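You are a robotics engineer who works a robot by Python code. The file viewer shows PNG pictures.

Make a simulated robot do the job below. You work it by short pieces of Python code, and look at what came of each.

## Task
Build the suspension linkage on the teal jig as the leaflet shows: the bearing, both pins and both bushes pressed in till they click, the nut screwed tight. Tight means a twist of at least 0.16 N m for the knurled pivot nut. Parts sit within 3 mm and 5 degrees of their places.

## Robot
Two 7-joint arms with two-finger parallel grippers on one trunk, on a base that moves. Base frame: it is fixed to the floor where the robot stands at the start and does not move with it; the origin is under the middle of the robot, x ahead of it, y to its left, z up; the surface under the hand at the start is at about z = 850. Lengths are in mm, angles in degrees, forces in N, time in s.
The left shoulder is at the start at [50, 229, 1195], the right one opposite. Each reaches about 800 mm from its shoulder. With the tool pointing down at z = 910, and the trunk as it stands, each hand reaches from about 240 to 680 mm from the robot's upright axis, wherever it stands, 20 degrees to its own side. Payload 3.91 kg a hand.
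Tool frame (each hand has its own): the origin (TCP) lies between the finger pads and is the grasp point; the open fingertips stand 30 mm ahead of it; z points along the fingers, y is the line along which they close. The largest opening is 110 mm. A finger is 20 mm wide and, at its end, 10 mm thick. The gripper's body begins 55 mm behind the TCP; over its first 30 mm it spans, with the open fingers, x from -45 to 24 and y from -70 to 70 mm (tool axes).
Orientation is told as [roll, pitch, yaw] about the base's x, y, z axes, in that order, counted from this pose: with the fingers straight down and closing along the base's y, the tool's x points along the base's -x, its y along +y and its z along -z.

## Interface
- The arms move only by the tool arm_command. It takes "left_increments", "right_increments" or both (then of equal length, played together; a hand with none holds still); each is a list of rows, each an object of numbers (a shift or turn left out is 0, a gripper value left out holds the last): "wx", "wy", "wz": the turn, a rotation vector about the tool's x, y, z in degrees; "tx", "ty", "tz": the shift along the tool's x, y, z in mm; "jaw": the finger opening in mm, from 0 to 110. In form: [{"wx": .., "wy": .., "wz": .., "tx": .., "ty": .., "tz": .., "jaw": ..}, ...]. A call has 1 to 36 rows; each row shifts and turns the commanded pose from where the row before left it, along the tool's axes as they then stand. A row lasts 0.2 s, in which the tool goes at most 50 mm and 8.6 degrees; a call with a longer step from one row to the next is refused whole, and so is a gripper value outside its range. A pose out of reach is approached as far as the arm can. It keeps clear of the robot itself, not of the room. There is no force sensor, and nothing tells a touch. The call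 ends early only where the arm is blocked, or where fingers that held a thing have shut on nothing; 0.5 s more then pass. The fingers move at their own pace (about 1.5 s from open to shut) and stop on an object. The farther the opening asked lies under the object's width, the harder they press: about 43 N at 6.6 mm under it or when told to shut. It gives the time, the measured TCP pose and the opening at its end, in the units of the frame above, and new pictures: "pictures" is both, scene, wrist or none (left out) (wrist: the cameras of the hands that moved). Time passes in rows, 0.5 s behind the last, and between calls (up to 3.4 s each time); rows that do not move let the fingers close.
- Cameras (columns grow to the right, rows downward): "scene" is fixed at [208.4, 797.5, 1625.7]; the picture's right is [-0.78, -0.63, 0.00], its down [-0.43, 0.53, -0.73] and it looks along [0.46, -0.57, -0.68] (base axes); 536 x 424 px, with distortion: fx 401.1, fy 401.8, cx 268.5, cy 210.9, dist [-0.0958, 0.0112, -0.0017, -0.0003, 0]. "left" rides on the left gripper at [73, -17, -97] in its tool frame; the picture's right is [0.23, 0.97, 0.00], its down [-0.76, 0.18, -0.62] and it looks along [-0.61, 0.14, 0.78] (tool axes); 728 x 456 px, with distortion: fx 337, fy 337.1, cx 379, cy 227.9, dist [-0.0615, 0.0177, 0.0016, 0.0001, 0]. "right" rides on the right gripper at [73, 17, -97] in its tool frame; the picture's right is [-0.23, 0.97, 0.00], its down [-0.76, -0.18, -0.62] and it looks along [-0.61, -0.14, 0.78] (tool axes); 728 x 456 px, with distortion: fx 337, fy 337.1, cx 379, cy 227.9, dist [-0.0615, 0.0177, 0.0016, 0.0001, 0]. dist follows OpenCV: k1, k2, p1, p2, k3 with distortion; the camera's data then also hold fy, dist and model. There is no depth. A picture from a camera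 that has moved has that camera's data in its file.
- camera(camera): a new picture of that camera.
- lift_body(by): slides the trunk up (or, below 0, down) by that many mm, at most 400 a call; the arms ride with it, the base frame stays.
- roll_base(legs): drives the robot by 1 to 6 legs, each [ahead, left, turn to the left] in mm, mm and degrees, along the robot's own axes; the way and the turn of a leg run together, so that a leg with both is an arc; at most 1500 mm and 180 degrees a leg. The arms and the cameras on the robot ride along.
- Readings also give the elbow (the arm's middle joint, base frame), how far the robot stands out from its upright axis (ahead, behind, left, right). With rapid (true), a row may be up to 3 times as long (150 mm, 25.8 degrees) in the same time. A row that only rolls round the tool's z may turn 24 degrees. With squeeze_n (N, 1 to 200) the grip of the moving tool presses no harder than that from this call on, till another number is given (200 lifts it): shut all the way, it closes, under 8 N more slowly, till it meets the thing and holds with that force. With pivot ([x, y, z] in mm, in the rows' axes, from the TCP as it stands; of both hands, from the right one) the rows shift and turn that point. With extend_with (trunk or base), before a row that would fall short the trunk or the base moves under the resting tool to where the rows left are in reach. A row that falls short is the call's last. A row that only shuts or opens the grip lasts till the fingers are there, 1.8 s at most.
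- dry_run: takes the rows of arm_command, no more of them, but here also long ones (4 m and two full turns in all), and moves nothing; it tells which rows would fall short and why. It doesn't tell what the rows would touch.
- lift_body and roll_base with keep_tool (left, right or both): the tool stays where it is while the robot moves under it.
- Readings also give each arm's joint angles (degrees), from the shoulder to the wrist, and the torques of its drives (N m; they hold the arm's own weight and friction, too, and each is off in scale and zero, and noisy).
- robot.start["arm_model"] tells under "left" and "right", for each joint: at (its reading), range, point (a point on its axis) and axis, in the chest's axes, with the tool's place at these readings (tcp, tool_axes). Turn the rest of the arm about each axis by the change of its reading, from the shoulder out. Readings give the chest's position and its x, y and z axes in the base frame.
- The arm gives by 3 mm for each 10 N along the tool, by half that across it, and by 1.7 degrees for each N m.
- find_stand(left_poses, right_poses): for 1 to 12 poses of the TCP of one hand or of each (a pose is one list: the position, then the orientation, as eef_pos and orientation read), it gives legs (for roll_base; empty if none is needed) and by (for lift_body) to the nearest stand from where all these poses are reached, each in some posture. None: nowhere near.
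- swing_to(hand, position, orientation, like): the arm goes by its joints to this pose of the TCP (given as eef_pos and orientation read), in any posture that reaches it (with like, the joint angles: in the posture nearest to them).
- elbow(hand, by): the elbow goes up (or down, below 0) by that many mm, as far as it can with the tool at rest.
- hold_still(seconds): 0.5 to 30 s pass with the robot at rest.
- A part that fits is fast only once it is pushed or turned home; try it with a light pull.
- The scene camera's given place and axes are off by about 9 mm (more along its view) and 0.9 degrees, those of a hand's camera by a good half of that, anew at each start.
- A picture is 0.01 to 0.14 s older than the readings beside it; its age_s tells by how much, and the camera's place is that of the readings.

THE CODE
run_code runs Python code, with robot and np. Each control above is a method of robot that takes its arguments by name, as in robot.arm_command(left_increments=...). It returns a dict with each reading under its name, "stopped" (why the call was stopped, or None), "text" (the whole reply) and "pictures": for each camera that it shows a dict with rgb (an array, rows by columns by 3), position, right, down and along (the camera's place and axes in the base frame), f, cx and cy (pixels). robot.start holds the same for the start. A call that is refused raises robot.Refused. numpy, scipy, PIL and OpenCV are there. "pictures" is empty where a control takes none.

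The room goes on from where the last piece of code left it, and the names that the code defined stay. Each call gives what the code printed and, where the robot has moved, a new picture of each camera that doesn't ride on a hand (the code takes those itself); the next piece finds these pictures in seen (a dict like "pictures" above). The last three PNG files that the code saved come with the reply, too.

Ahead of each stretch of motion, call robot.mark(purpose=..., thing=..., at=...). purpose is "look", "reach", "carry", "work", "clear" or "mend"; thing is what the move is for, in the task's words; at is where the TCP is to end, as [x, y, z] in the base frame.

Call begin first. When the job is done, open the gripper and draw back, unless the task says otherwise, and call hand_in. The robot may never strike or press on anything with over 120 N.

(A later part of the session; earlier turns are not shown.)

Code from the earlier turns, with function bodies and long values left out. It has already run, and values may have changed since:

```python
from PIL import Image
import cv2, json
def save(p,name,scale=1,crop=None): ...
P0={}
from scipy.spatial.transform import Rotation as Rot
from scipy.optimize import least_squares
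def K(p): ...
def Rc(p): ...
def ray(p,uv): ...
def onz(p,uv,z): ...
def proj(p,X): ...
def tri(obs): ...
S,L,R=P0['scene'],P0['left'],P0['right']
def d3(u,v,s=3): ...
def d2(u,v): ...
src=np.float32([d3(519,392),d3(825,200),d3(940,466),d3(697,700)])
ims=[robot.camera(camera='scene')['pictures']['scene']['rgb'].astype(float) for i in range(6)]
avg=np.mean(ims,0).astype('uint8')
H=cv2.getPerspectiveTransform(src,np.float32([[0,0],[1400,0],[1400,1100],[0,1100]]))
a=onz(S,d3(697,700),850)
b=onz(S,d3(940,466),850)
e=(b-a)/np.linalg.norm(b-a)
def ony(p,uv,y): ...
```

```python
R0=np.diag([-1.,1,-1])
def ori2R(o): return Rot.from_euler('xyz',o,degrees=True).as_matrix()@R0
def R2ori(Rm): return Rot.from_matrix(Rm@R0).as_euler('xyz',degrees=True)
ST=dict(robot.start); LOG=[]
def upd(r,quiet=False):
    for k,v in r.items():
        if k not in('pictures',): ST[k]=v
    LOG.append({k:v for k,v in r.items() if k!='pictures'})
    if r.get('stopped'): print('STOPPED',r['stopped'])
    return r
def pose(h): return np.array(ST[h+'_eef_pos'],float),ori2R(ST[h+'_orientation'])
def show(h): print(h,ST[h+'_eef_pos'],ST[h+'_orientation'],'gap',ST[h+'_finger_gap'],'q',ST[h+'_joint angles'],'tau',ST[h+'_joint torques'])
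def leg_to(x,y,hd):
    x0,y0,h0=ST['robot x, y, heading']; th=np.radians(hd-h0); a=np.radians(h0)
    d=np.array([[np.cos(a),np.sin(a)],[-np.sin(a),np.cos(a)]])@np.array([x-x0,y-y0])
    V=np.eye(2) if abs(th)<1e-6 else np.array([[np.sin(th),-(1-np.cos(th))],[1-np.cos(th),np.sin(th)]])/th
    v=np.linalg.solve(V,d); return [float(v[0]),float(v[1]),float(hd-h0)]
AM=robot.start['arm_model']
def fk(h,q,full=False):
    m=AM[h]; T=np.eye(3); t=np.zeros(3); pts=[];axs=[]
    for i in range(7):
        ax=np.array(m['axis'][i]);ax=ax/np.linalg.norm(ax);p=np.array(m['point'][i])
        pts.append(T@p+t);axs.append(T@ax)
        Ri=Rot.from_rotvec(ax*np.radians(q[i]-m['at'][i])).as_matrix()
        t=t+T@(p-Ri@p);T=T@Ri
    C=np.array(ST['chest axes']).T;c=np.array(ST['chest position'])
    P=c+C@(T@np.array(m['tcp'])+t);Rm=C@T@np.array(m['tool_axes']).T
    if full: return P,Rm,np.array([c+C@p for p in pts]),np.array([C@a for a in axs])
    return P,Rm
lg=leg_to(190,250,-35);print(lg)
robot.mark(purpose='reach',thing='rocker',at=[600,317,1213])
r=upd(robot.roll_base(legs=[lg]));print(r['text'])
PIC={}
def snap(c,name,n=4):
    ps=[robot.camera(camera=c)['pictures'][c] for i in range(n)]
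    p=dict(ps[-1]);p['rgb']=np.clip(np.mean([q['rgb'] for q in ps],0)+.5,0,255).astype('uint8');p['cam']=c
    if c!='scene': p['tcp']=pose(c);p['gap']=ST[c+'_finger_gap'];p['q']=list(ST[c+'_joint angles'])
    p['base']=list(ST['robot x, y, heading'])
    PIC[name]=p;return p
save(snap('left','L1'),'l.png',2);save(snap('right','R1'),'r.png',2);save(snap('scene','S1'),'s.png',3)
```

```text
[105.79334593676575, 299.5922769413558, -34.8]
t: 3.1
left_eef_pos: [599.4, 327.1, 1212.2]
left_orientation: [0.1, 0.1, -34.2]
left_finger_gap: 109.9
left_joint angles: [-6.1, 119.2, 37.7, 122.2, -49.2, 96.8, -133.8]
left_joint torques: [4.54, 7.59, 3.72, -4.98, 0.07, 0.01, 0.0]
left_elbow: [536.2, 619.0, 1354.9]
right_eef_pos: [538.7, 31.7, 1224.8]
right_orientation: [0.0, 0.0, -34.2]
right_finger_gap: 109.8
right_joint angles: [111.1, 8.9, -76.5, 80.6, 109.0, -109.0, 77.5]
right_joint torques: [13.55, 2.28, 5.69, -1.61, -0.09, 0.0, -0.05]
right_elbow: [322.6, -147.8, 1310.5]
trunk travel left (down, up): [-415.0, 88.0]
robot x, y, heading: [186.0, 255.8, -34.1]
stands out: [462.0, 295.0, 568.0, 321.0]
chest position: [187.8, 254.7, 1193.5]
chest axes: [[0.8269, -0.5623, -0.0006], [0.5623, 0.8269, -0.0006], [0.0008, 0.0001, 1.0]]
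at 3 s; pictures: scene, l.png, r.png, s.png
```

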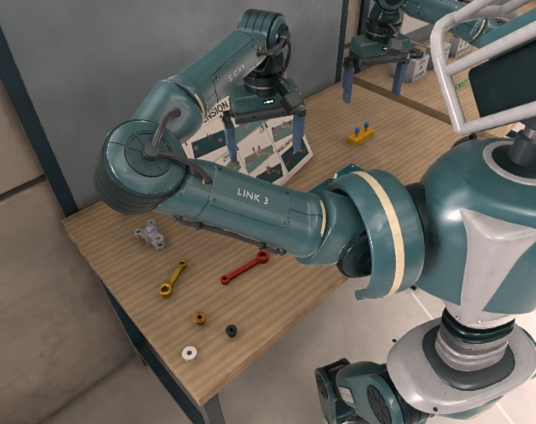

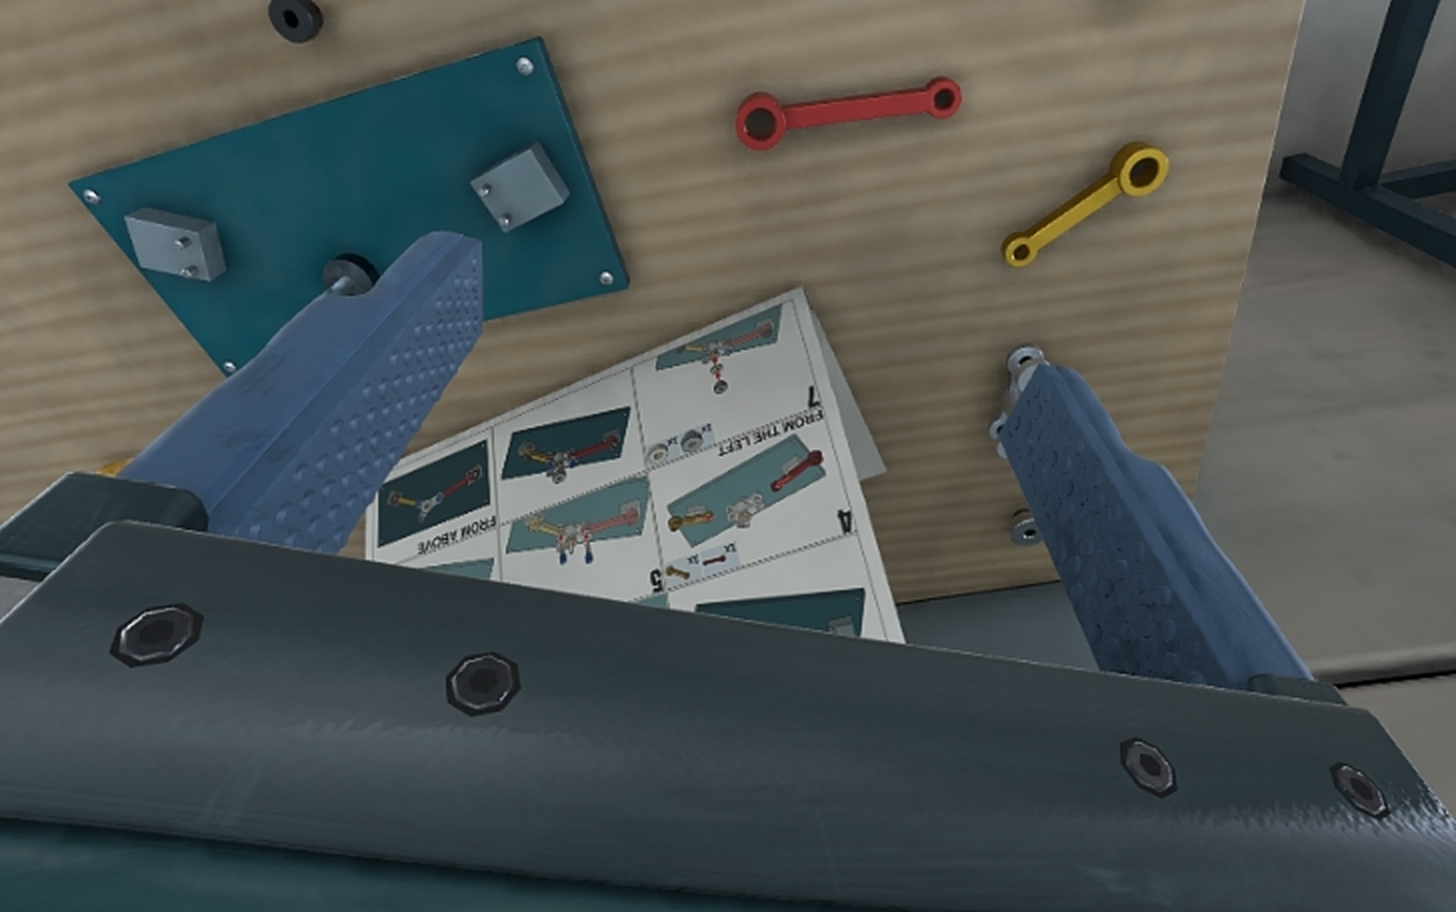

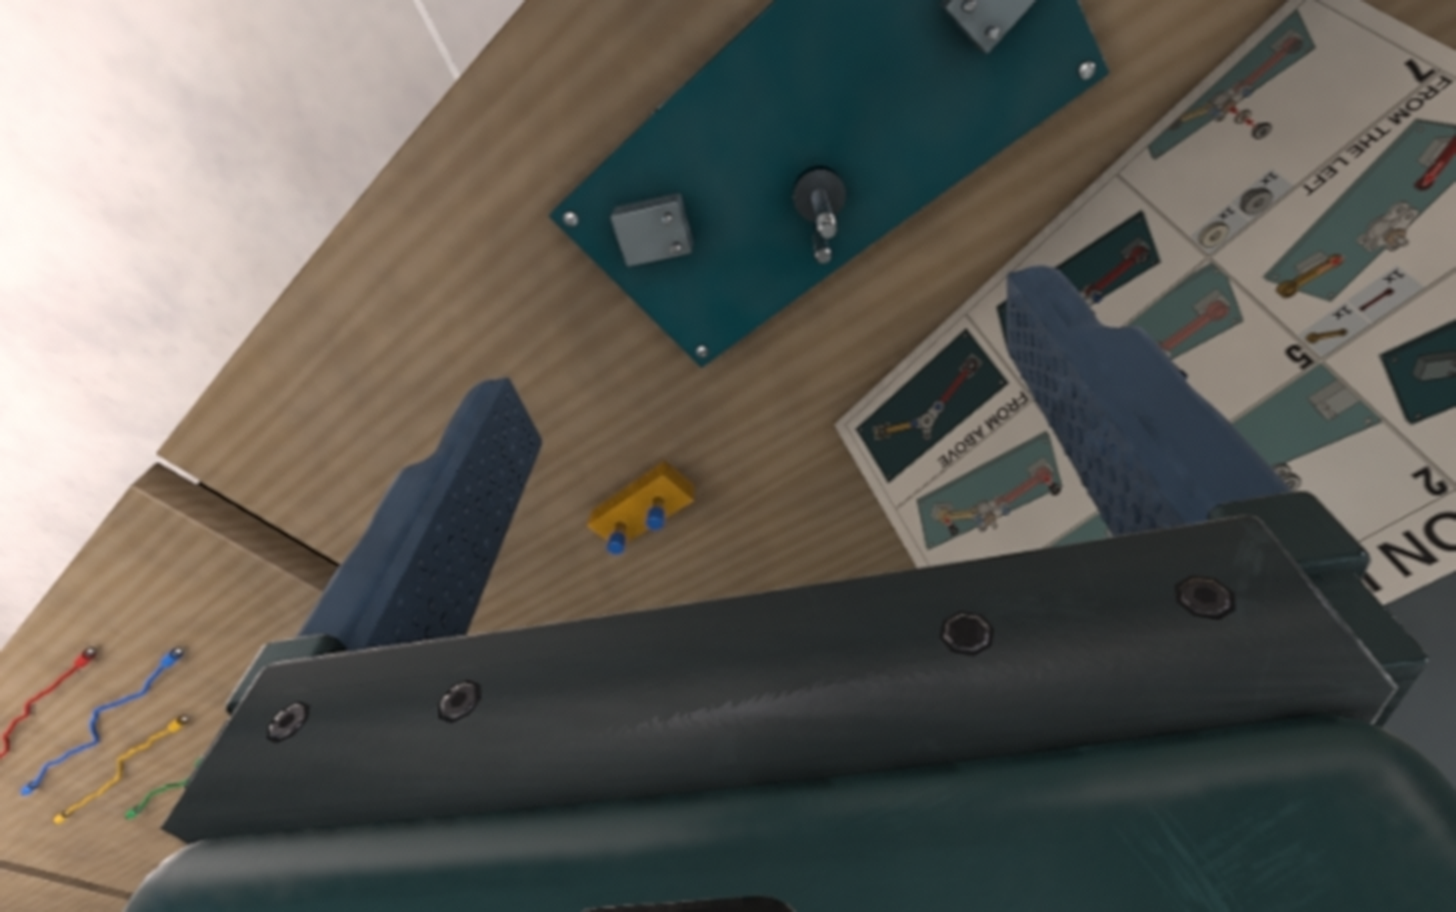

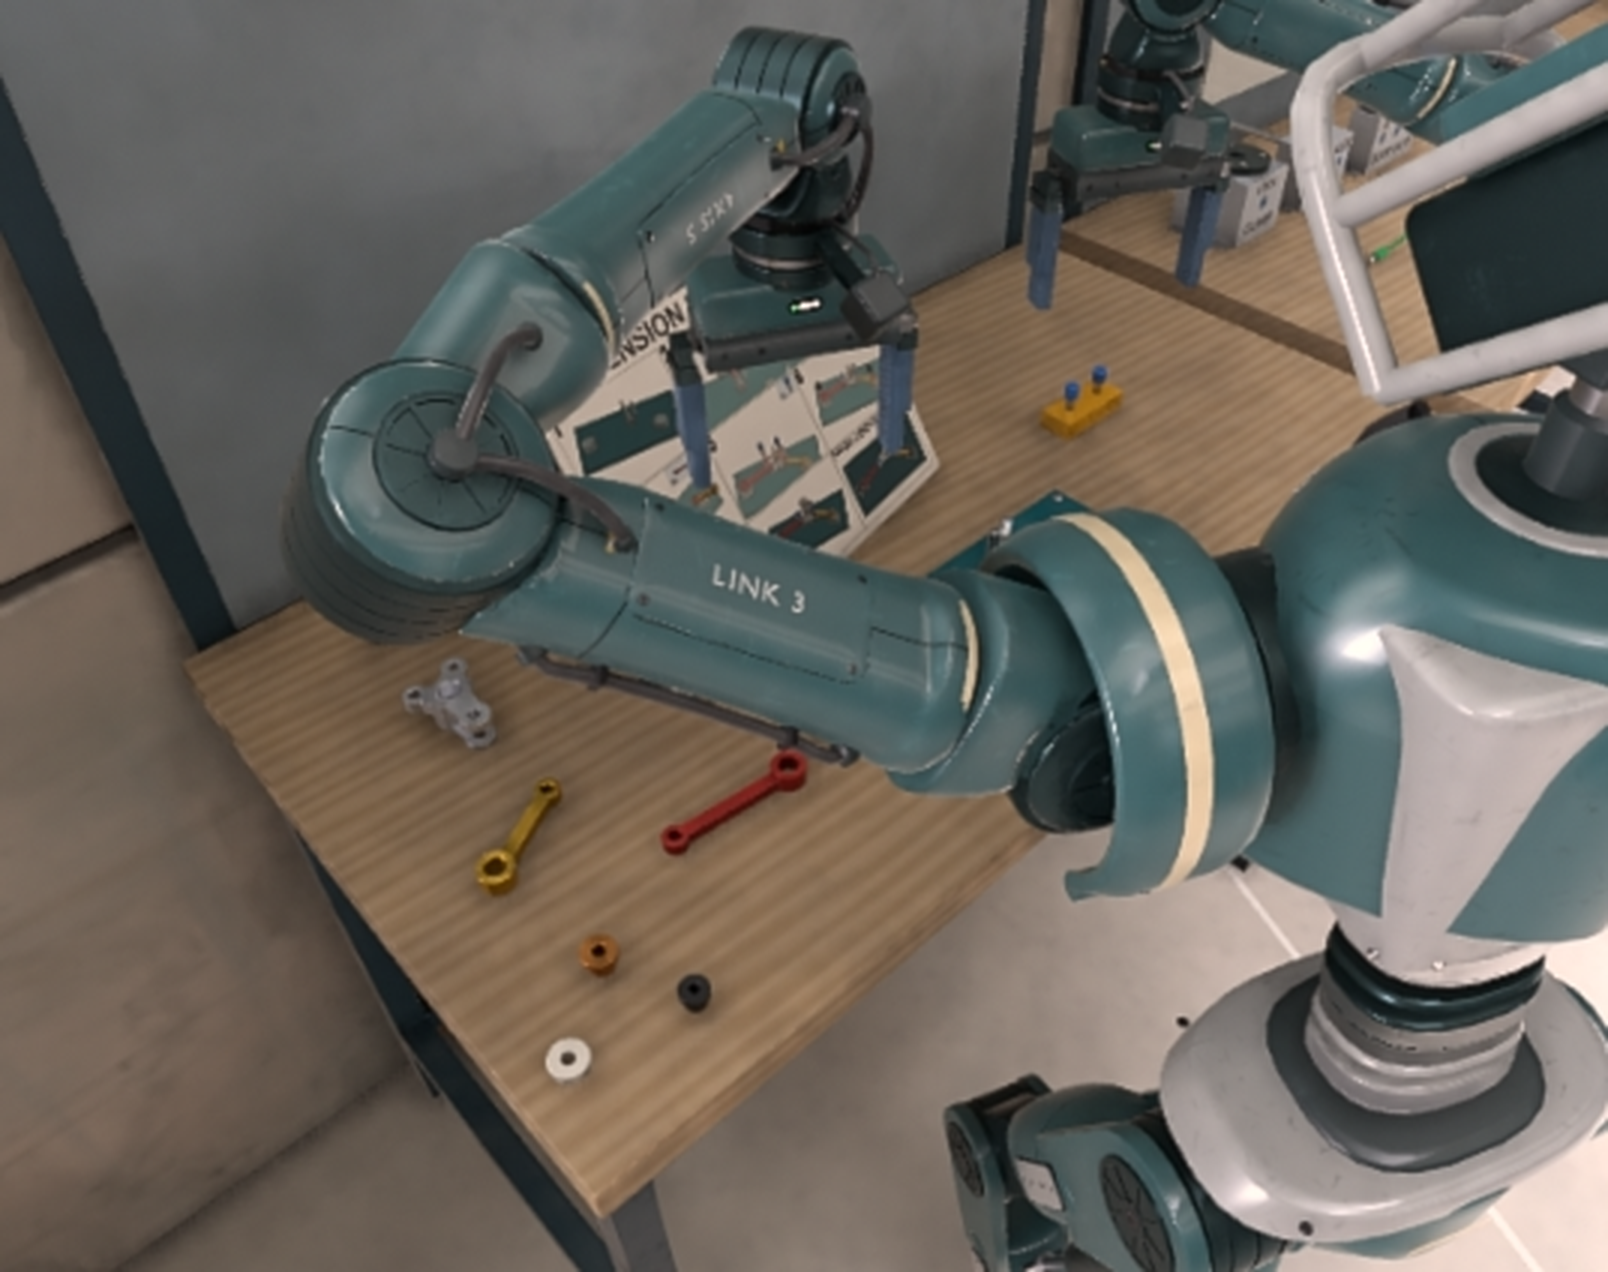

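```python
from scipy.spatial.transform import Slerp
from scipy.ndimage import gaussian_filter1d
def path(p0,Ra,wps,v=40,w=7.5,blend=15,n=None,ease=True):
    """wps: list of (pos,R). returns list of poses, one per row"""
    Ps=[np.array(p0,float)]+[np.array(a[0],float) for a in wps];Rs=[Ra]+[a[1] for a in wps]
    d=[max(np.linalg.norm(Ps[i+1]-Ps[i])/v,np.degrees(Rot.from_matrix(Rs[i].T@Rs[i+1]).magnitude())/w,1e-4) for i in range(len(wps))]
    s=np.r_[0,np.cumsum(d)];N=600;u=np.linspace(0,s[-1],N)
    P=np.array([np.interp(u,s,[p[k] for p in Ps]) for k in range(3)]).T
    if len(wps)>1 and blend>0:
        sg=blend/v/(s[-1]/N);m=min(int(4*sg)+1,N-1)
        Pe=np.r_[2*P[0]-P[m:0:-1],P,2*P[-1]-P[-2:-m-2:-1]];P=gaussian_filter1d(Pe,sg,axis=0,mode='nearest')[m:m+N];P[-1]=Ps[-1]
    sl=Slerp(s,Rot.from_matrix(Rs))
    if n is None: n=max(1,int(np.ceil(s[-1]+(1.6 if ease and s[-1]>0.5 else 0))))
    wt=np.ones(n)
    if ease and n>=3:
        wt[0]=wt[-1]=0.4
        if n>=5: wt[1]=wt[-2]=0.8
    t=np.minimum(np.cumsum(wt)/wt.sum()*s[-1],s[-1])
    return [(np.array([np.interp(x,u,P[:,k]) for k in range(3)]),sl(x).as_matrix()) for x in t]
def rows_of(p0,Ra,poses,jaw=None):
    rows=[];p,Rm=np.array(p0,float),Ra
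    for P,Q in poses:
        t=Rm.T@(P-p);wv=Rot.from_matrix(Rm.T@Q).as_rotvec(degrees=True)
        rows.append({k:round(float(x),4) for k,x in zip(['tx','ty','tz','wx','wy','wz'],np.r_[t,wv])});p,Rm=P,Q
    if jaw is not None: rows[0]['jaw']=float(jaw)
    return rows
CMD={h:pose(h) for h in['left','right']}
def W(wps): return [(np.array(a[0],float),ori2R(a[1]) if np.array(a[1]).ndim==1 else a[1]) for a in wps]
def go(left=None,right=None,jl=None,jr=None,dry=False,v=40,w=7.5,blend=15,n=None,ease=True,**kw):
    T={h:W(x) for h,x in dict(left=left,right=right).items() if x is not None}
    if n is None: n=max(len(path(*CMD[h],T[h],v,w,blend,None,ease)) for h in T)
    args={h+'_increments':rows_of(*CMD[h],path(*CMD[h],T[h],v,w,blend,n,ease),dict(left=jl,right=jr)[h]) for h in T}
    if dry:
        r=robot.dry_run(**args);print(n,'rows',r['text']);return r
    r=upd(robot.arm_command(**args,**kw))
    for h in T:
        CMD[h]=T[h][-1];show(h);p,Rm=pose(h);print('  err',p-CMD[h][0],Rot.from_matrix(Rm@CMD[h][1].T).as_rotvec(degrees=True),'rows',n,'t',ST['t'])
    if r.get('stopped'): print(r['text'])
    return r
CAMT=dict(left=np.array([73,-17,-97.]),right=np.array([73,17,-97.]))
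CAMR={h:PIC[k]['tcp'][1].T@Rc(PIC[k]) for h,k in dict(left='L1',right='R1').items()}
for h,k in dict(left='L1',right='R1').items(): print(h,PIC[k]['tcp'][1].T@(PIC[k]['position']-PIC[k]['tcp'][0]),np.round(CAMR[h].T,4).tolist())
def vcam(h,P,o):
    Rm=ori2R(o) if np.array(o).ndim==1 else o;C=Rm@CAMR[h];p=dict(PIC['L1']);p.update(position=np.array(P)+Rm@CAMT[h],right=C[:,0],down=C[:,1],along=C[:,2]);return p
A=([775,105,1100],[0,-33,-16]);B=([440,-260,1050],[0,-32,62])
c=vcam('left',*A);print(c['position'],proj(c,[[882,76,1061],[835,73,982],[893,-65,1061],[825,215,982],[900,76,1095],[790,70,905]]))
c=vcam('right',*B);print(c['position'],proj(c,[[605,12,930],[535,-88,890],[600,165,890]]))
go(left=[A],right=[B],dry=True)
```

```text
left [ 73.04 -17.67 -97.9 ] [[0.2265, 0.974, 0.0025], [-0.7618, 0.1787, -0.6227], [-0.6069, 0.1391, 0.7825]]
right [ 71.7  18.5 -95.8] [[-0.2286, 0.9735, 0.0008], [-0.7616, -0.1783, -0.6228], [-0.6063, -0.1429, 0.7823]]
[ 660.68  120.1  1141.59] [[359.05 221.15]
 [361.97  85.08]
 [190.02 211.16]
 [594.03  84.46]
 [355.83 273.48]
 [365.5  -60.38]]
[ 371.79 -352.07 1093.58] [[400.89 220.56]
 [393.97 145.72]
 [450.62 217.05]]
15 rows every row is in reach
at 3 s; pictures: scene
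```

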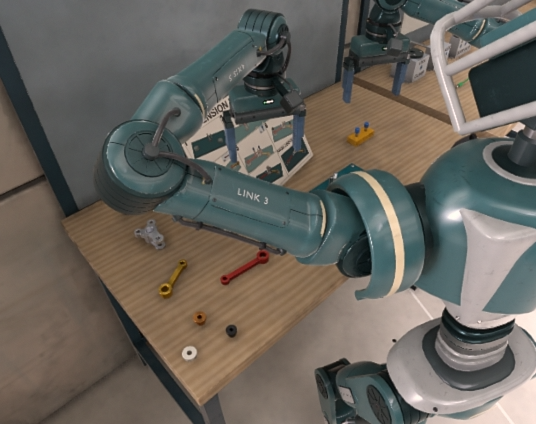

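```python
r=robot.camera(camera='left');print(r.keys(),r['text'])
A=([778,80,1098],[0,-33,-21])
c=vcam('left',*A);print(c['position'],proj(c,[[882,76,1061],[835,73,982],[893,-65,1061],[825,215,982],[900,76,1095],[790,70,905]]))
robot.mark(purpose='look',thing='leaflet',at=A[0])
r=go(left=[A],right=[B])
p=snap('left','L2');Image.fromarray(p['rgb'][::-1,::-1]).resize((728*3,456*3),Image.LANCZOS).save('l.png');save(snap('right','R2'),'r.png',2)
```

```text
dict_keys(['stopped', 'text', 'taken', 'pictures']) taken
[ 665.43  105.   1139.59] [[406.65 226.59]
 [406.71  86.24]
 [235.05 221.22]
 [661.98  70.73]
 [404.35 280.69]
 [406.33 -63.12]]
left [776.3, 79.7, 1099.2] [-0.1, -32.8, -21.0] gap 109.9 q [-61.5, 146.7, 61.8, 94.0, -99.4, 66.4, -104.2] tau [11.44, 2.08, 4.76, -3.76, -0.3, -0.36, -0.03]
  err [-1.7 -0.3  1.2] [-0.01  0.22 -0.05] rows 15 t 6.7
right [439.7, -261.8, 1049.5] [-0.1, -32.1, 61.9] gap 109.8 q [79.1, 58.0, -71.1, 82.1, 113.5, -88.9, -71.5] tau [12.92, 1.84, 6.74, 1.37, 0.31, 0.07, -0.03]
  err [-0.3 -1.8 -0.5] [ 0.05 -0.12 -0.15] rows 15 t 6.7
at 7 s; pictures: scene, r.png
```

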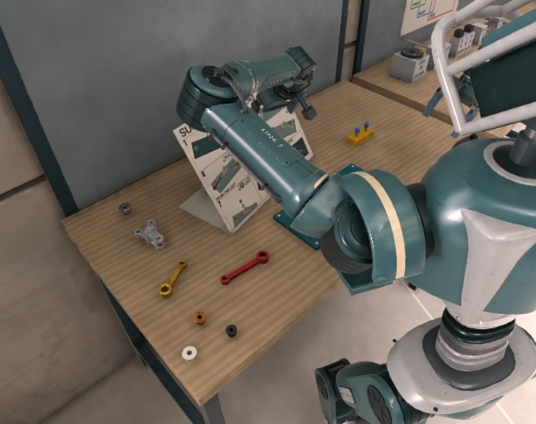

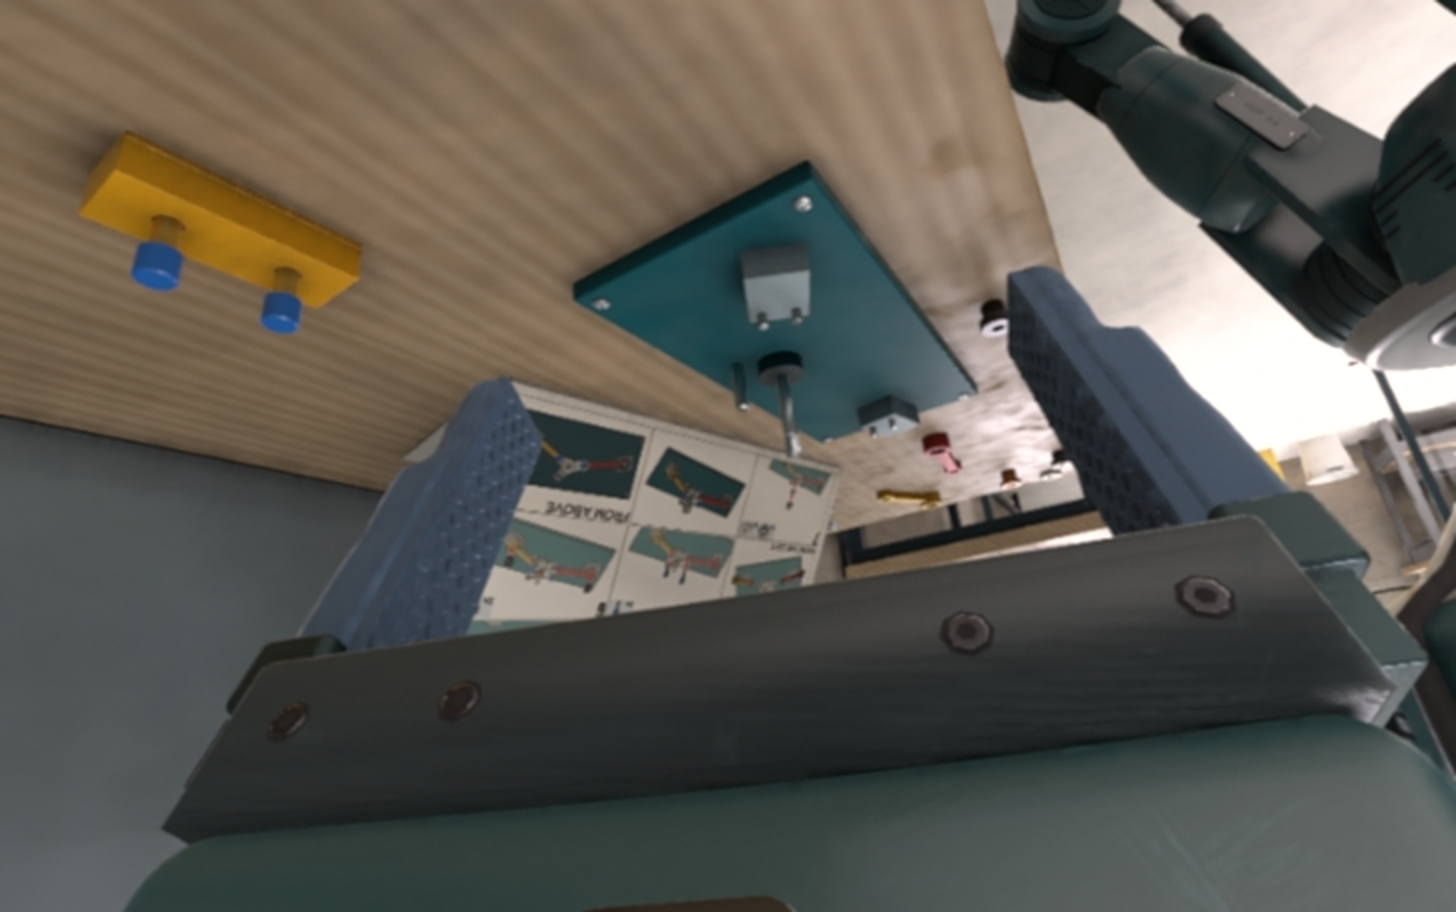

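```python
p=dict(rgb=PIC['L2']['rgb'][::-1,::-1].copy())
save(p,'l.png',2);save(p,'a.png',5,(240,160,560,300));save(p,'b.png',4,(0,290,400,456))
```

```text
at 7 s; pictures: l.png, a.png, b.png
```

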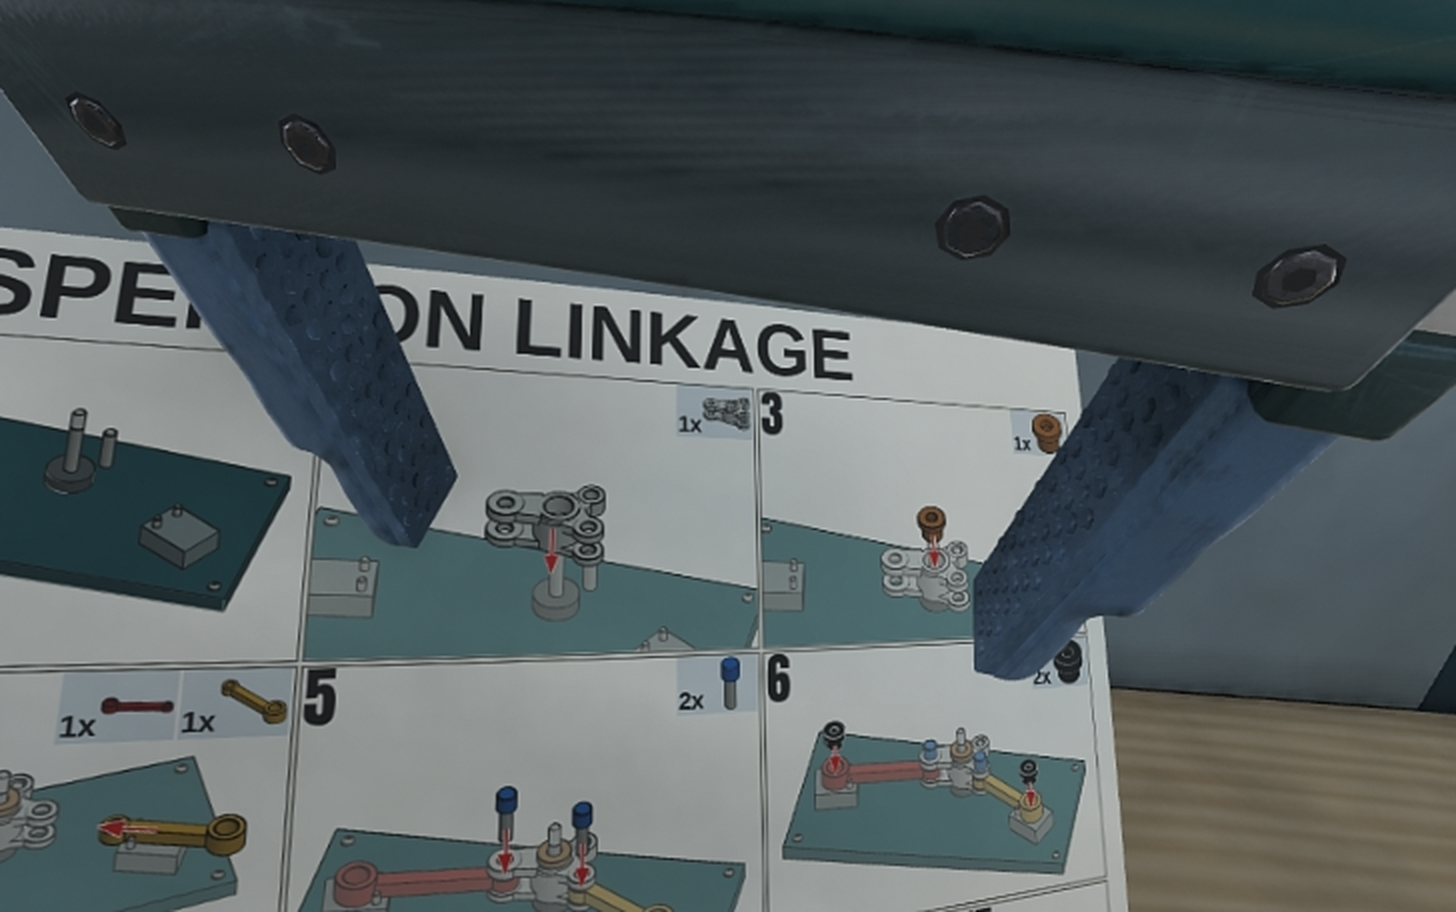

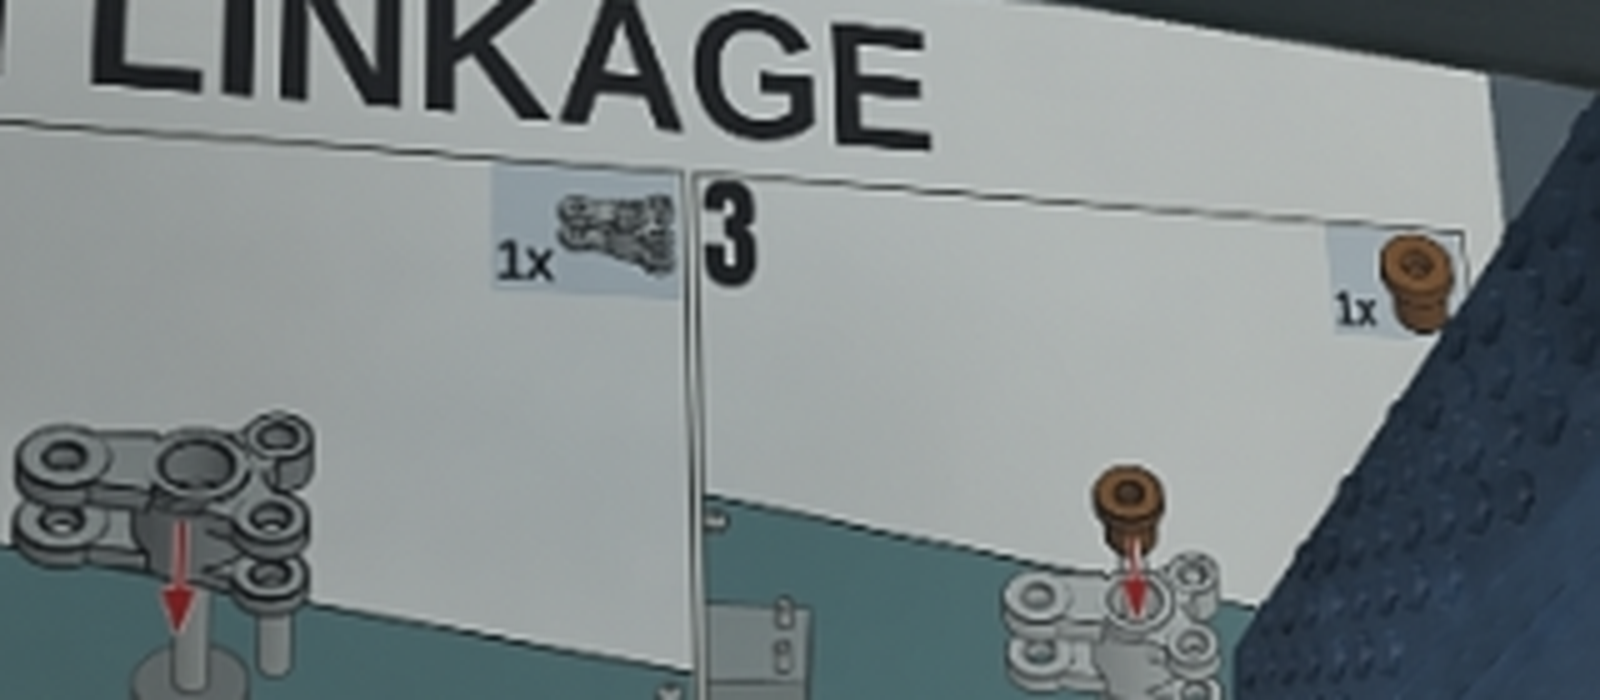

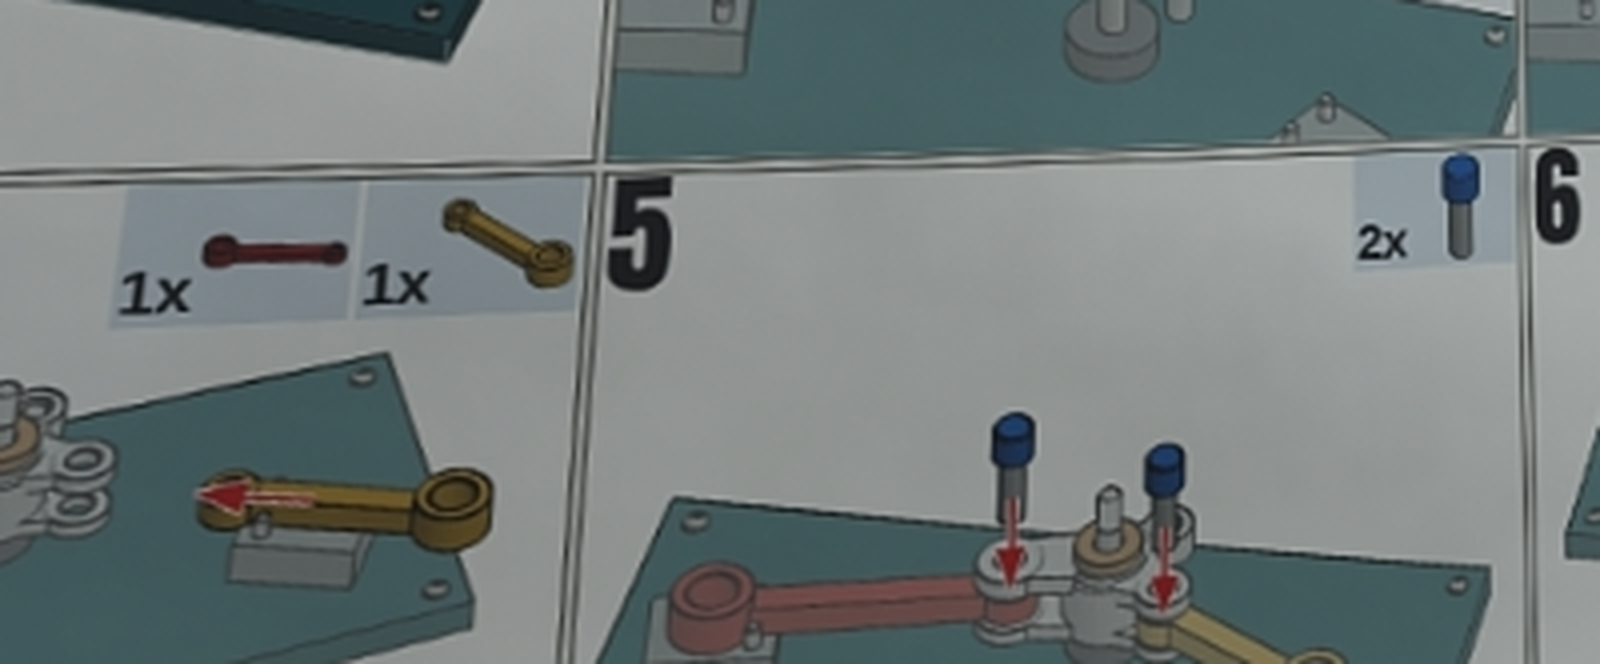

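```python
for k,c in dict(S0='scene',L0='left',R0='right').items():
    p=dict(P0[c]);p['cam']=c;p['base']=robot.start['robot x, y, heading']
    if c!='scene':p['tcp']=(np.array(robot.start[c+'_eef_pos']),ori2R(robot.start[c+'_orientation']));p['gap']=110;p['q']=robot.start[c+'_joint angles']
    PIC[k]=p
PIC['S0']['rgb']=avg
for k in ['L0','L1','L2','R0','R1','R2']:
    p=PIC[k];print(k,p['tcp'][1].T@(p['position']-p['tcp'][0]),np.round((p['tcp'][1].T@Rc(p)).T,4).tolist())
def orth(M): u,s,vt=np.linalg.svd(M);return u@vt
CAMR={'left':orth(np.array([[.2272,.9738,0],[-.7618,.1778,-.6229],[-.6066,.1415,.7823]]).T),'right':orth(np.array([[-.2272,.9738,0],[-.7618,-.1778,-.6229],[-.6066,-.1415,.7823]]).T)}
OBS={
'sNR':dict(S0=d3(1168,560),L0=d2(133,249),R0=d2(609,260),L1=d2(91,196),R1=d2(570,219),R2=d2(803,204)),
'sFR':dict(S0=d3(1057,498),L0=d2(164,399),R0=d2(644,414),L1=d2(229,367),R1=d2(701,351),R2=d2(600,304)),
'sNL':dict(S0=d3(950,728),L0=d2(574,385),R0=d2(1057,224),L1=d2(525,66),R2=d2(964,397)),
'sFL':dict(S0=d3(836,647),L0=d2(544,505),R0=d2(1027,388),L1=d2(606,278),R1=d2(1087,70),R2=d2(828,440)),
'post':dict(S0=d3(1006,522),R0=d2(821,408),R1=d2(827,229),R2=d2(794,455)),
'dow':dict(R0=d2(795,409),R1=d2(823,256),R2=d2(743,406)),
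'boss':dict(S0=d3(999,570),R0=d2(814,363),L1=d2(348,277),R1=d2(819,198),R2=d2(781,375)),
'bush1':dict(S0=d3(1088,688),R0=d2(891,156),L1=d2(291,19),R2=d2(995,327)),
'bush2':dict(S0=d3(694,988),L0=d2(953,462)),
'bearing':dict(S0=d3(599,950),L0=d2(942,526)),
'redB':dict(S0=d3(788,765),L0=d2(702,487),R0=d2(1210,293),L1=d2(759,122)),
'redS':dict(S0=d3(674,835),L0=d2(814,523),R0=d2(1344,295),L1=d2(944,98)),
'yelB':dict(S0=d3(494,866),L0=d2(896,602),L1=d2(1143,172)),
'yelS':dict(S0=d3(547,789),L0=d2(809,604),R0=d2(1338,406),L1=d2(1019,252)),
'lfL':dict(S0=d3(697,700),L0=d2(671,561),L1=d2(802,288)),
'lfR':dict(S0=d3(940,464),R0=d2(708,515),R1=d2(835,425)),
'pin1':dict(S0=d3(1072,386),R1=d2(655,521),R2=d2(280,324)),
'pin2':dict(S0=d3(1099,370),R1=d2(615,547),R2=d2(155,276)),
'nut':dict(S0=d3(374,621),L1=d2(1028,531)),
'rkC':dict(S0=d3(475,714),L1=d2(1025,360)),
}
del OBS['rkC']
CAL={c:np.zeros(6) for c in['scene','left','right']};DP={}
def cp(k,cal=None,dp=None):
    p=PIC[k];cal=CAL[p['cam']] if cal is None else cal;dp=DP.get(k,np.zeros(6)) if dp is None else dp
    C=orth(Rc(p));o=np.array(p['position'])+C@cal[:3]+dp[:3];C=Rot.from_rotvec(dp[3:],degrees=True).as_matrix()@C@Rot.from_rotvec(cal[3:],degrees=True).as_matrix()
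    q=dict(p);q.update(position=o,right=C[:,0],down=C[:,1],along=C[:,2]);return q
def pointBA():
    names=list(OBS);pics=sorted({k for o in OBS.values() for k in o if k[0]!='S'})
    X0=[tri([(cp(k),uv) for k,uv in OBS[n].items()])[0] for n in names]
    x0=np.r_[np.zeros(18),np.zeros(6*len(pics)),np.ravel(X0)]
    def un(x):
        cal=dict(zip(['scene','left','right'],x[:18].reshape(3,6)));dp=dict(zip(pics,x[18:18+6*len(pics)].reshape(-1,6)));X=dict(zip(names,x[18+6*len(pics):].reshape(-1,3)));return cal,dp,X
    def f(x):
        cal,dp,X=un(x);r=[]
        for k in pics+['S0']:
            c=cp(k,cal[PIC[k]['cam']],dp.get(k,np.zeros(6)));ns=[n for n in names if k in OBS[n]]
            r+=list(((proj(c,[X[n] for n in ns]).reshape(-1,2)-np.array([OBS[n][k] for n in ns]))/0.5).ravel())
        r+=list(cal['scene']/[5,5,8,.55,.55,.55])+list(cal['left']/[3,3,4,.35,.35,.35])+list(cal['right']/[3,3,4,.35,.35,.35])
        for k in pics:r+=list(dp[k]/[.8,.8,.8,.1,.1,.1])
        zs=np.array([X[n][2] for n in['sNR','sFR','sNL','sFL']]);r+=list((zs-zs.mean())/.2)
        return np.array(r)
    s=least_squares(f,x0,loss='soft_l1');cal,dp,X=un(s.x);CAL.update(cal);DP.update(dp)
    print(cal,dp,np.sqrt(np.mean(s.fun**2)))
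    for n in names:print(n,X[n],[list(np.round(proj(cp(k),X[n])-uv,1)) for k,uv in OBS[n].items()].__repr__().replace('np.float64',''))
    return X
X=pointBA()
for n,uv in dict(hub=(355,312),A=(370,258),B=(264,333),C=(428,385),Clow=(438,435)).items():
    u=np.array(d3(*uv,8))+[105,190];print(n,onz(cp('S0'),u,890),onz(cp('S0'),u,865))
save(dict(rgb=PIC['L1']['rgb'][135:300,175:440][::-1,::-1]),'a.png',6)
```

```text
L0 [ 72.1  -17.37 -96.77] [[0.2258, 0.9742, 0.0011], [-0.761, 0.1771, -0.6241], [-0.6081, 0.1401, 0.7813]]
L1 [ 73.04 -17.67 -97.9 ] [[0.2265, 0.974, 0.0025], [-0.7618, 0.1787, -0.6227], [-0.6069, 0.1391, 0.7825]]
L2 [ 73.12 -16.58 -95.75] [[0.2266, 0.974, -0.0005], [-0.7605, 0.1767, -0.6248], [-0.6085, 0.142, 0.7808]]
R0 [ 72.93  17.67 -97.6 ] [[-0.2266, 0.974, 0.0023], [-0.7628, -0.176, -0.6222], [-0.6056, -0.1427, 0.7828]]
R1 [ 71.7  18.5 -95.8] [[-0.2286, 0.9735, 0.0008], [-0.7616, -0.1783, -0.6228], [-0.6063, -0.1429, 0.7823]]
R2 [ 73.66  16.15 -96.76] [[-0.225, 0.9743, -0.0025], [-0.7623, -0.1777, -0.6224], [-0.6068, -0.1381, 0.7827]]
{'scene': array([-0.59,  0.78,  3.03, -0.96, -0.45,  0.14]), 'left': array([ 0.39,  1.72,  8.24, -0.52, -0.03, -0.31]), 'right': array([ 0.69, -0.31, -6.63, -0.19,  0.15, -0.08])} {'L0': array([-0.09,  0.21,  0.31,  0.01, -0.03, -0.04]), 'L1': array([ 0.14, -0.27, -0.37, -0.01,  0.01,  0.06]), 'R0': array([ 0.01, -0.08, -0.09,  0.01, -0.  , -0.04]), 'R1': array([-0.01,  0.12,  0.2 , -0.03, -0.02,  0.05]), 'R2': array([-0.06,  0.01, -0.03, -0.02,  0.01,  0.01])} 0.6569192248442678
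sNR [ 500.32 -114.71  864.3 ] [[(-0.5), (-0.2)], [(0.0), (-0.0)], [(-0.1), (-0.6)], [(0.1), (0.0)], [(-0.0), (0.0)], [(-0.1), (0.0)]]
sFR [ 635.43 -134.06  864.23] [[(-0.0), (-0.3)], [(-0.4), (-0.0)], [(0.1), (-0.1)], [(-0.1), (-0.3)], [(0.4), (0.5)], [(0.3), (0.1)]]
sNL [545.09 199.25 864.27] [[(-0.4), (-0.3)], [(0.2), (0.2)], [(-0.1), (-0.1)], [(-0.2), (-0.1)], [(-0.1), (-0.1)]]
sFL [680.32 180.33 864.29] [[(0.1), (-0.8)], [(0.0), (-0.3)], [(0.1), (-0.4)], [(0.2), (-0.1)], [(0.1), (0.1)], [(-0.3), (-0.1)]]
post [612.93  14.74 936.38] [[(0.1), (-0.3)], [(0.2), (0.1)], [(-0.0), (-0.1)], [(-0.0), (-0.2)]]
dow [636.72  -7.18 896.37] [[(-0.1), (-0.1)], [(-0.0), (-0.5)], [(-0.5), (0.3)]]
boss [613.38  13.67 873.89] [[(0.2), (0.7)], [(0.0), (0.1)], [(0.0), (2.6)], [(-0.2), (-0.5)], [(-0.1), (0.0)]]
bush1 [474.39  89.74 867.73] [[(-0.2), (0.0)], [(-0.1), (0.3)], [(0.1), (0.1)], [(1.2), (-0.1)]]
bush2 [545.34 515.45 867.85] [[(-0.1), (-0.1)], [(0.1), (-0.1)]]
bearing [618.38 536.43 868.17] [[(0.0), (0.1)], [(-0.0), (0.1)]]
redB [623.45 315.76 865.89] [[(0.4), (-0.1)], [(0.5), (-0.4)], [(0.0), (0.3)], [(0.0), (0.1)]]
redS [650.53 424.47 859.83] [[(0.1), (0.4)], [(-0.1), (0.4)], [(-0.0), (-0.0)], [(-0.1), (0.0)]]
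yelB [734.94 535.34 864.91] [[(0.1), (0.4)], [(-0.5), (0.2)], [(0.1), (-0.0)]]
yelS [765.71 453.98 857.56] [[(0.1), (-0.1)], [(0.4), (-0.2)], [(-0.0), (0.2)], [(-0.1), (0.0)]]
lfL [740.52 303.79 853.58] [[(-0.7), (0.3)], [(-0.1), (0.4)], [(-0.3), (-0.2)]]
lfR [ 769.07 -116.19  854.79] [[(-0.1), (0.2)], [(0.2), (0.1)], [(-0.2), (0.1)]]
pin1 [ 703.8  -276.73  899.65] [[(0.2), (0.3)], [(0.1), (0.8)], [(0.1), (-0.1)]]
pin2 [ 696.11 -326.85  898.95] [[(0.4), (0.3)], [(0.1), (-0.1)], [(-0.1), (0.1)]]
nut [1036.03  425.21  866.27] [[(-0.1), (-0.2)], [(-0.0), (-0.1)]]
hub [891.05 447.04 890.  ] [914.27 435.12 865.  ]
A [906.4  428.41 890.  ] [930.15 415.85 865.  ]
B [906.68 471.42 890.  ] [930.44 460.33 865.  ]
C [848.07 452.72 890.  ] [869.84 440.99 865.  ]
Clow [829.47 464.3  890.  ] [850.6  452.97 865.  ]
at 7 s; pictures: a.png
```

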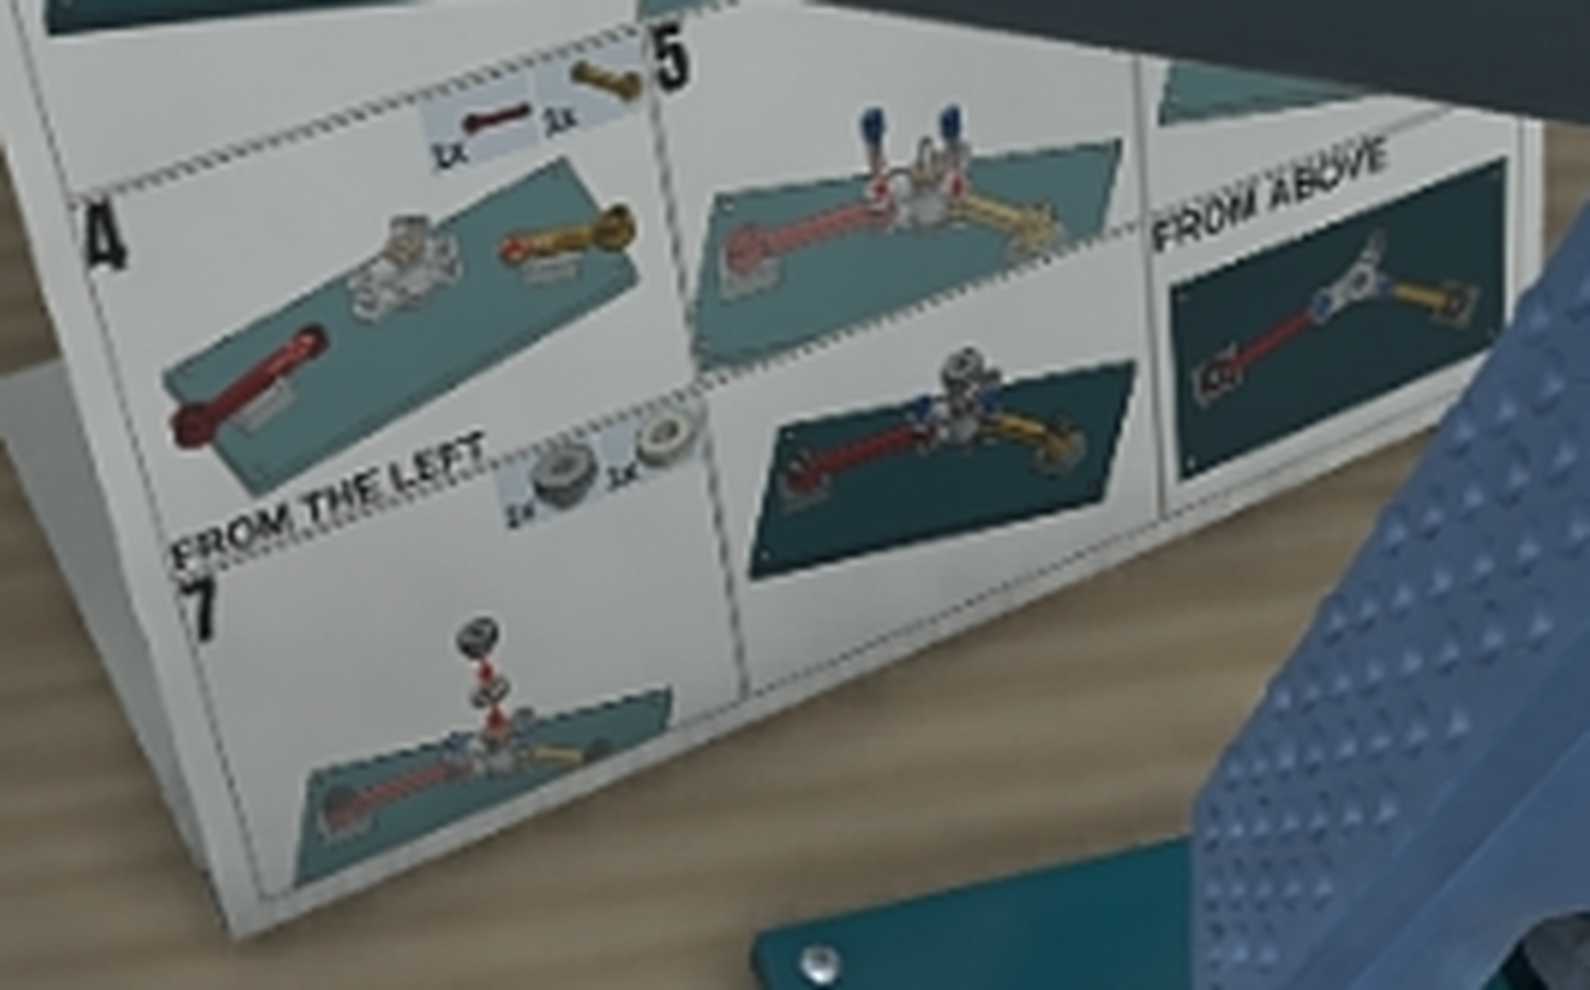

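```python
def boxpts(lo,hi,st=12):
    g=[np.linspace(a,b,max(2,int((b-a)/st)+1)) for a,b in zip(lo,hi)];return np.array(np.meshgrid(*g)).reshape(3,-1).T
def handpts(h,gap=110):
    s=-1 if h=='left' else 1
    return np.r_[boxpts([-10,gap/2,-55],[10,gap/2+16,30]),boxpts([-10,-gap/2-16,-55],[10,-gap/2,30]),boxpts([-45,-75,-85],[24,75,-55]),boxpts([-50,-65,-135],[40,65,-85]),boxpts([55,s*17-28,-140],[108,s*17+28,-80]),boxpts([-48,-48,-240],[48,48,-135])]
la=np.array([738,304,850.]);lb=np.array([767,-117,850.]);le=(lb-la)/np.linalg.norm(lb-la);lu=np.cross([0,0,1],le)*0.515+np.array([0,0,.857]);ln=np.cross(le,lu)
def dleaf(P):
    d=P-la;a=d@le;b=d@lu;c=d@ln
    return np.sqrt((a-np.clip(a,0,422))**2+(b-np.clip(b,0,325))**2+c**2).min()
def clear(h,wps,gap=110,start=None,**kw):
    ps=path(*(start or CMD[h]),W(wps),n=60,**kw);hp=handpts(h,gap);o='left' if h=='right' else 'right';op=CMD[o][0]+handpts(o,ST[o+'_finger_gap'])@CMD[o][1].T
    from scipy.spatial import cKDTree
    T=cKDTree(op)
    print('leaflet',round(min(dleaf(P+hp@Q.T) for P,Q in ps)),'other hand',round(min(T.query(P+hp@Q.T)[0].min() for P,Q in ps)),'zmin',round(min((P+hp@Q.T)[:,2].min() for P,Q in ps),1))
w1=[([745,330,1090],[0,-8,35]),([830,425,1020],[0,0,70])];w2=[([888,446,950],[0,0,173])]
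clear('left',w1);clear('left',w2,start=W(w1)[-1])
for w_ in(w1,w2):print(proj(vcam('left',*w_[-1]),[[902,442,878],[858,447,878],[1036,425,866],[765,454,858],[735,535,865]]))
go(left=w1+w2,dry=True)
```

```text
leaflet 15 other hand 371 zmin 990.0
leaflet 5 other hand 660 zmin 920.0
[[286.13 133.98]
 [345.17 133.2 ]
 [121.9  129.64]
 [465.33 118.43]
 [496.88 204.07]]
[[ 389.68  115.77]
 [ 371.79  188.03]
 [ 501.65 -330.33]
 [ 352.68  272.67]
 [ 253.13  296.24]]
29 rows every row is in reach
at 7 s; pictures: scene
```

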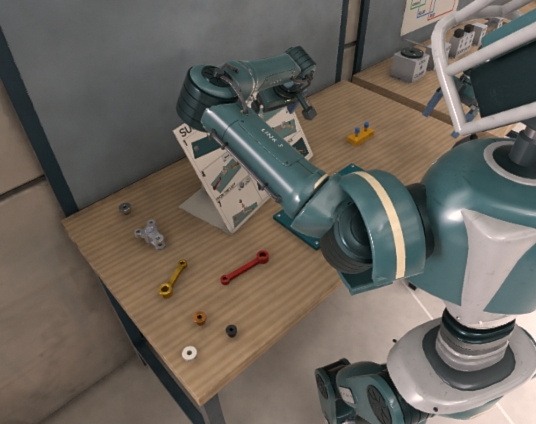

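```python
w1=[([725,330,1090],[0,-8,35]),([825,470,1015],[0,0,70])];w2=[([888,448,950],[0,0,173])]
clear('left',w1);clear('left',w2,start=W(w1)[-1])
print(proj(vcam('left',*w1[-1]),[[902,442,878],[858,447,878],[1036,425,866],[765,454,858],[735,535,865]]))
ps=path(*CMD['left'],W(w1),n=60);assert min(dleaf(P+handpts('left')@Q.T) for P,Q in ps)>30
robot.mark(purpose='reach',thing='rocker',at=[885,446,885])
go(left=w1)
save(snap('left','L3'),'l.png',2)
```

```text
leaflet 36 other hand 371 zmin 985.0
leaflet 43 other hand 697 zmin 920.0
[[258.3   74.29]
 [324.92  72.89]
 [ 75.56  73.37]
 [461.44  59.8 ]
 [497.47 163.12]]
left [821.2, 468.0, 1014.9] [0.0, 0.1, 69.8] gap 109.9 q [-45.5, 99.3, 40.9, 87.7, -83.2, 85.3, -72.3] tau [6.64, 9.34, 5.01, -0.96, 0.0, -0.17, 0.02]
  err [-3.8 -2.  -0.1] [-0.09  0.03 -0.2 ] rows 15 t 10.1
at 10 s; pictures: scene, l.png
```

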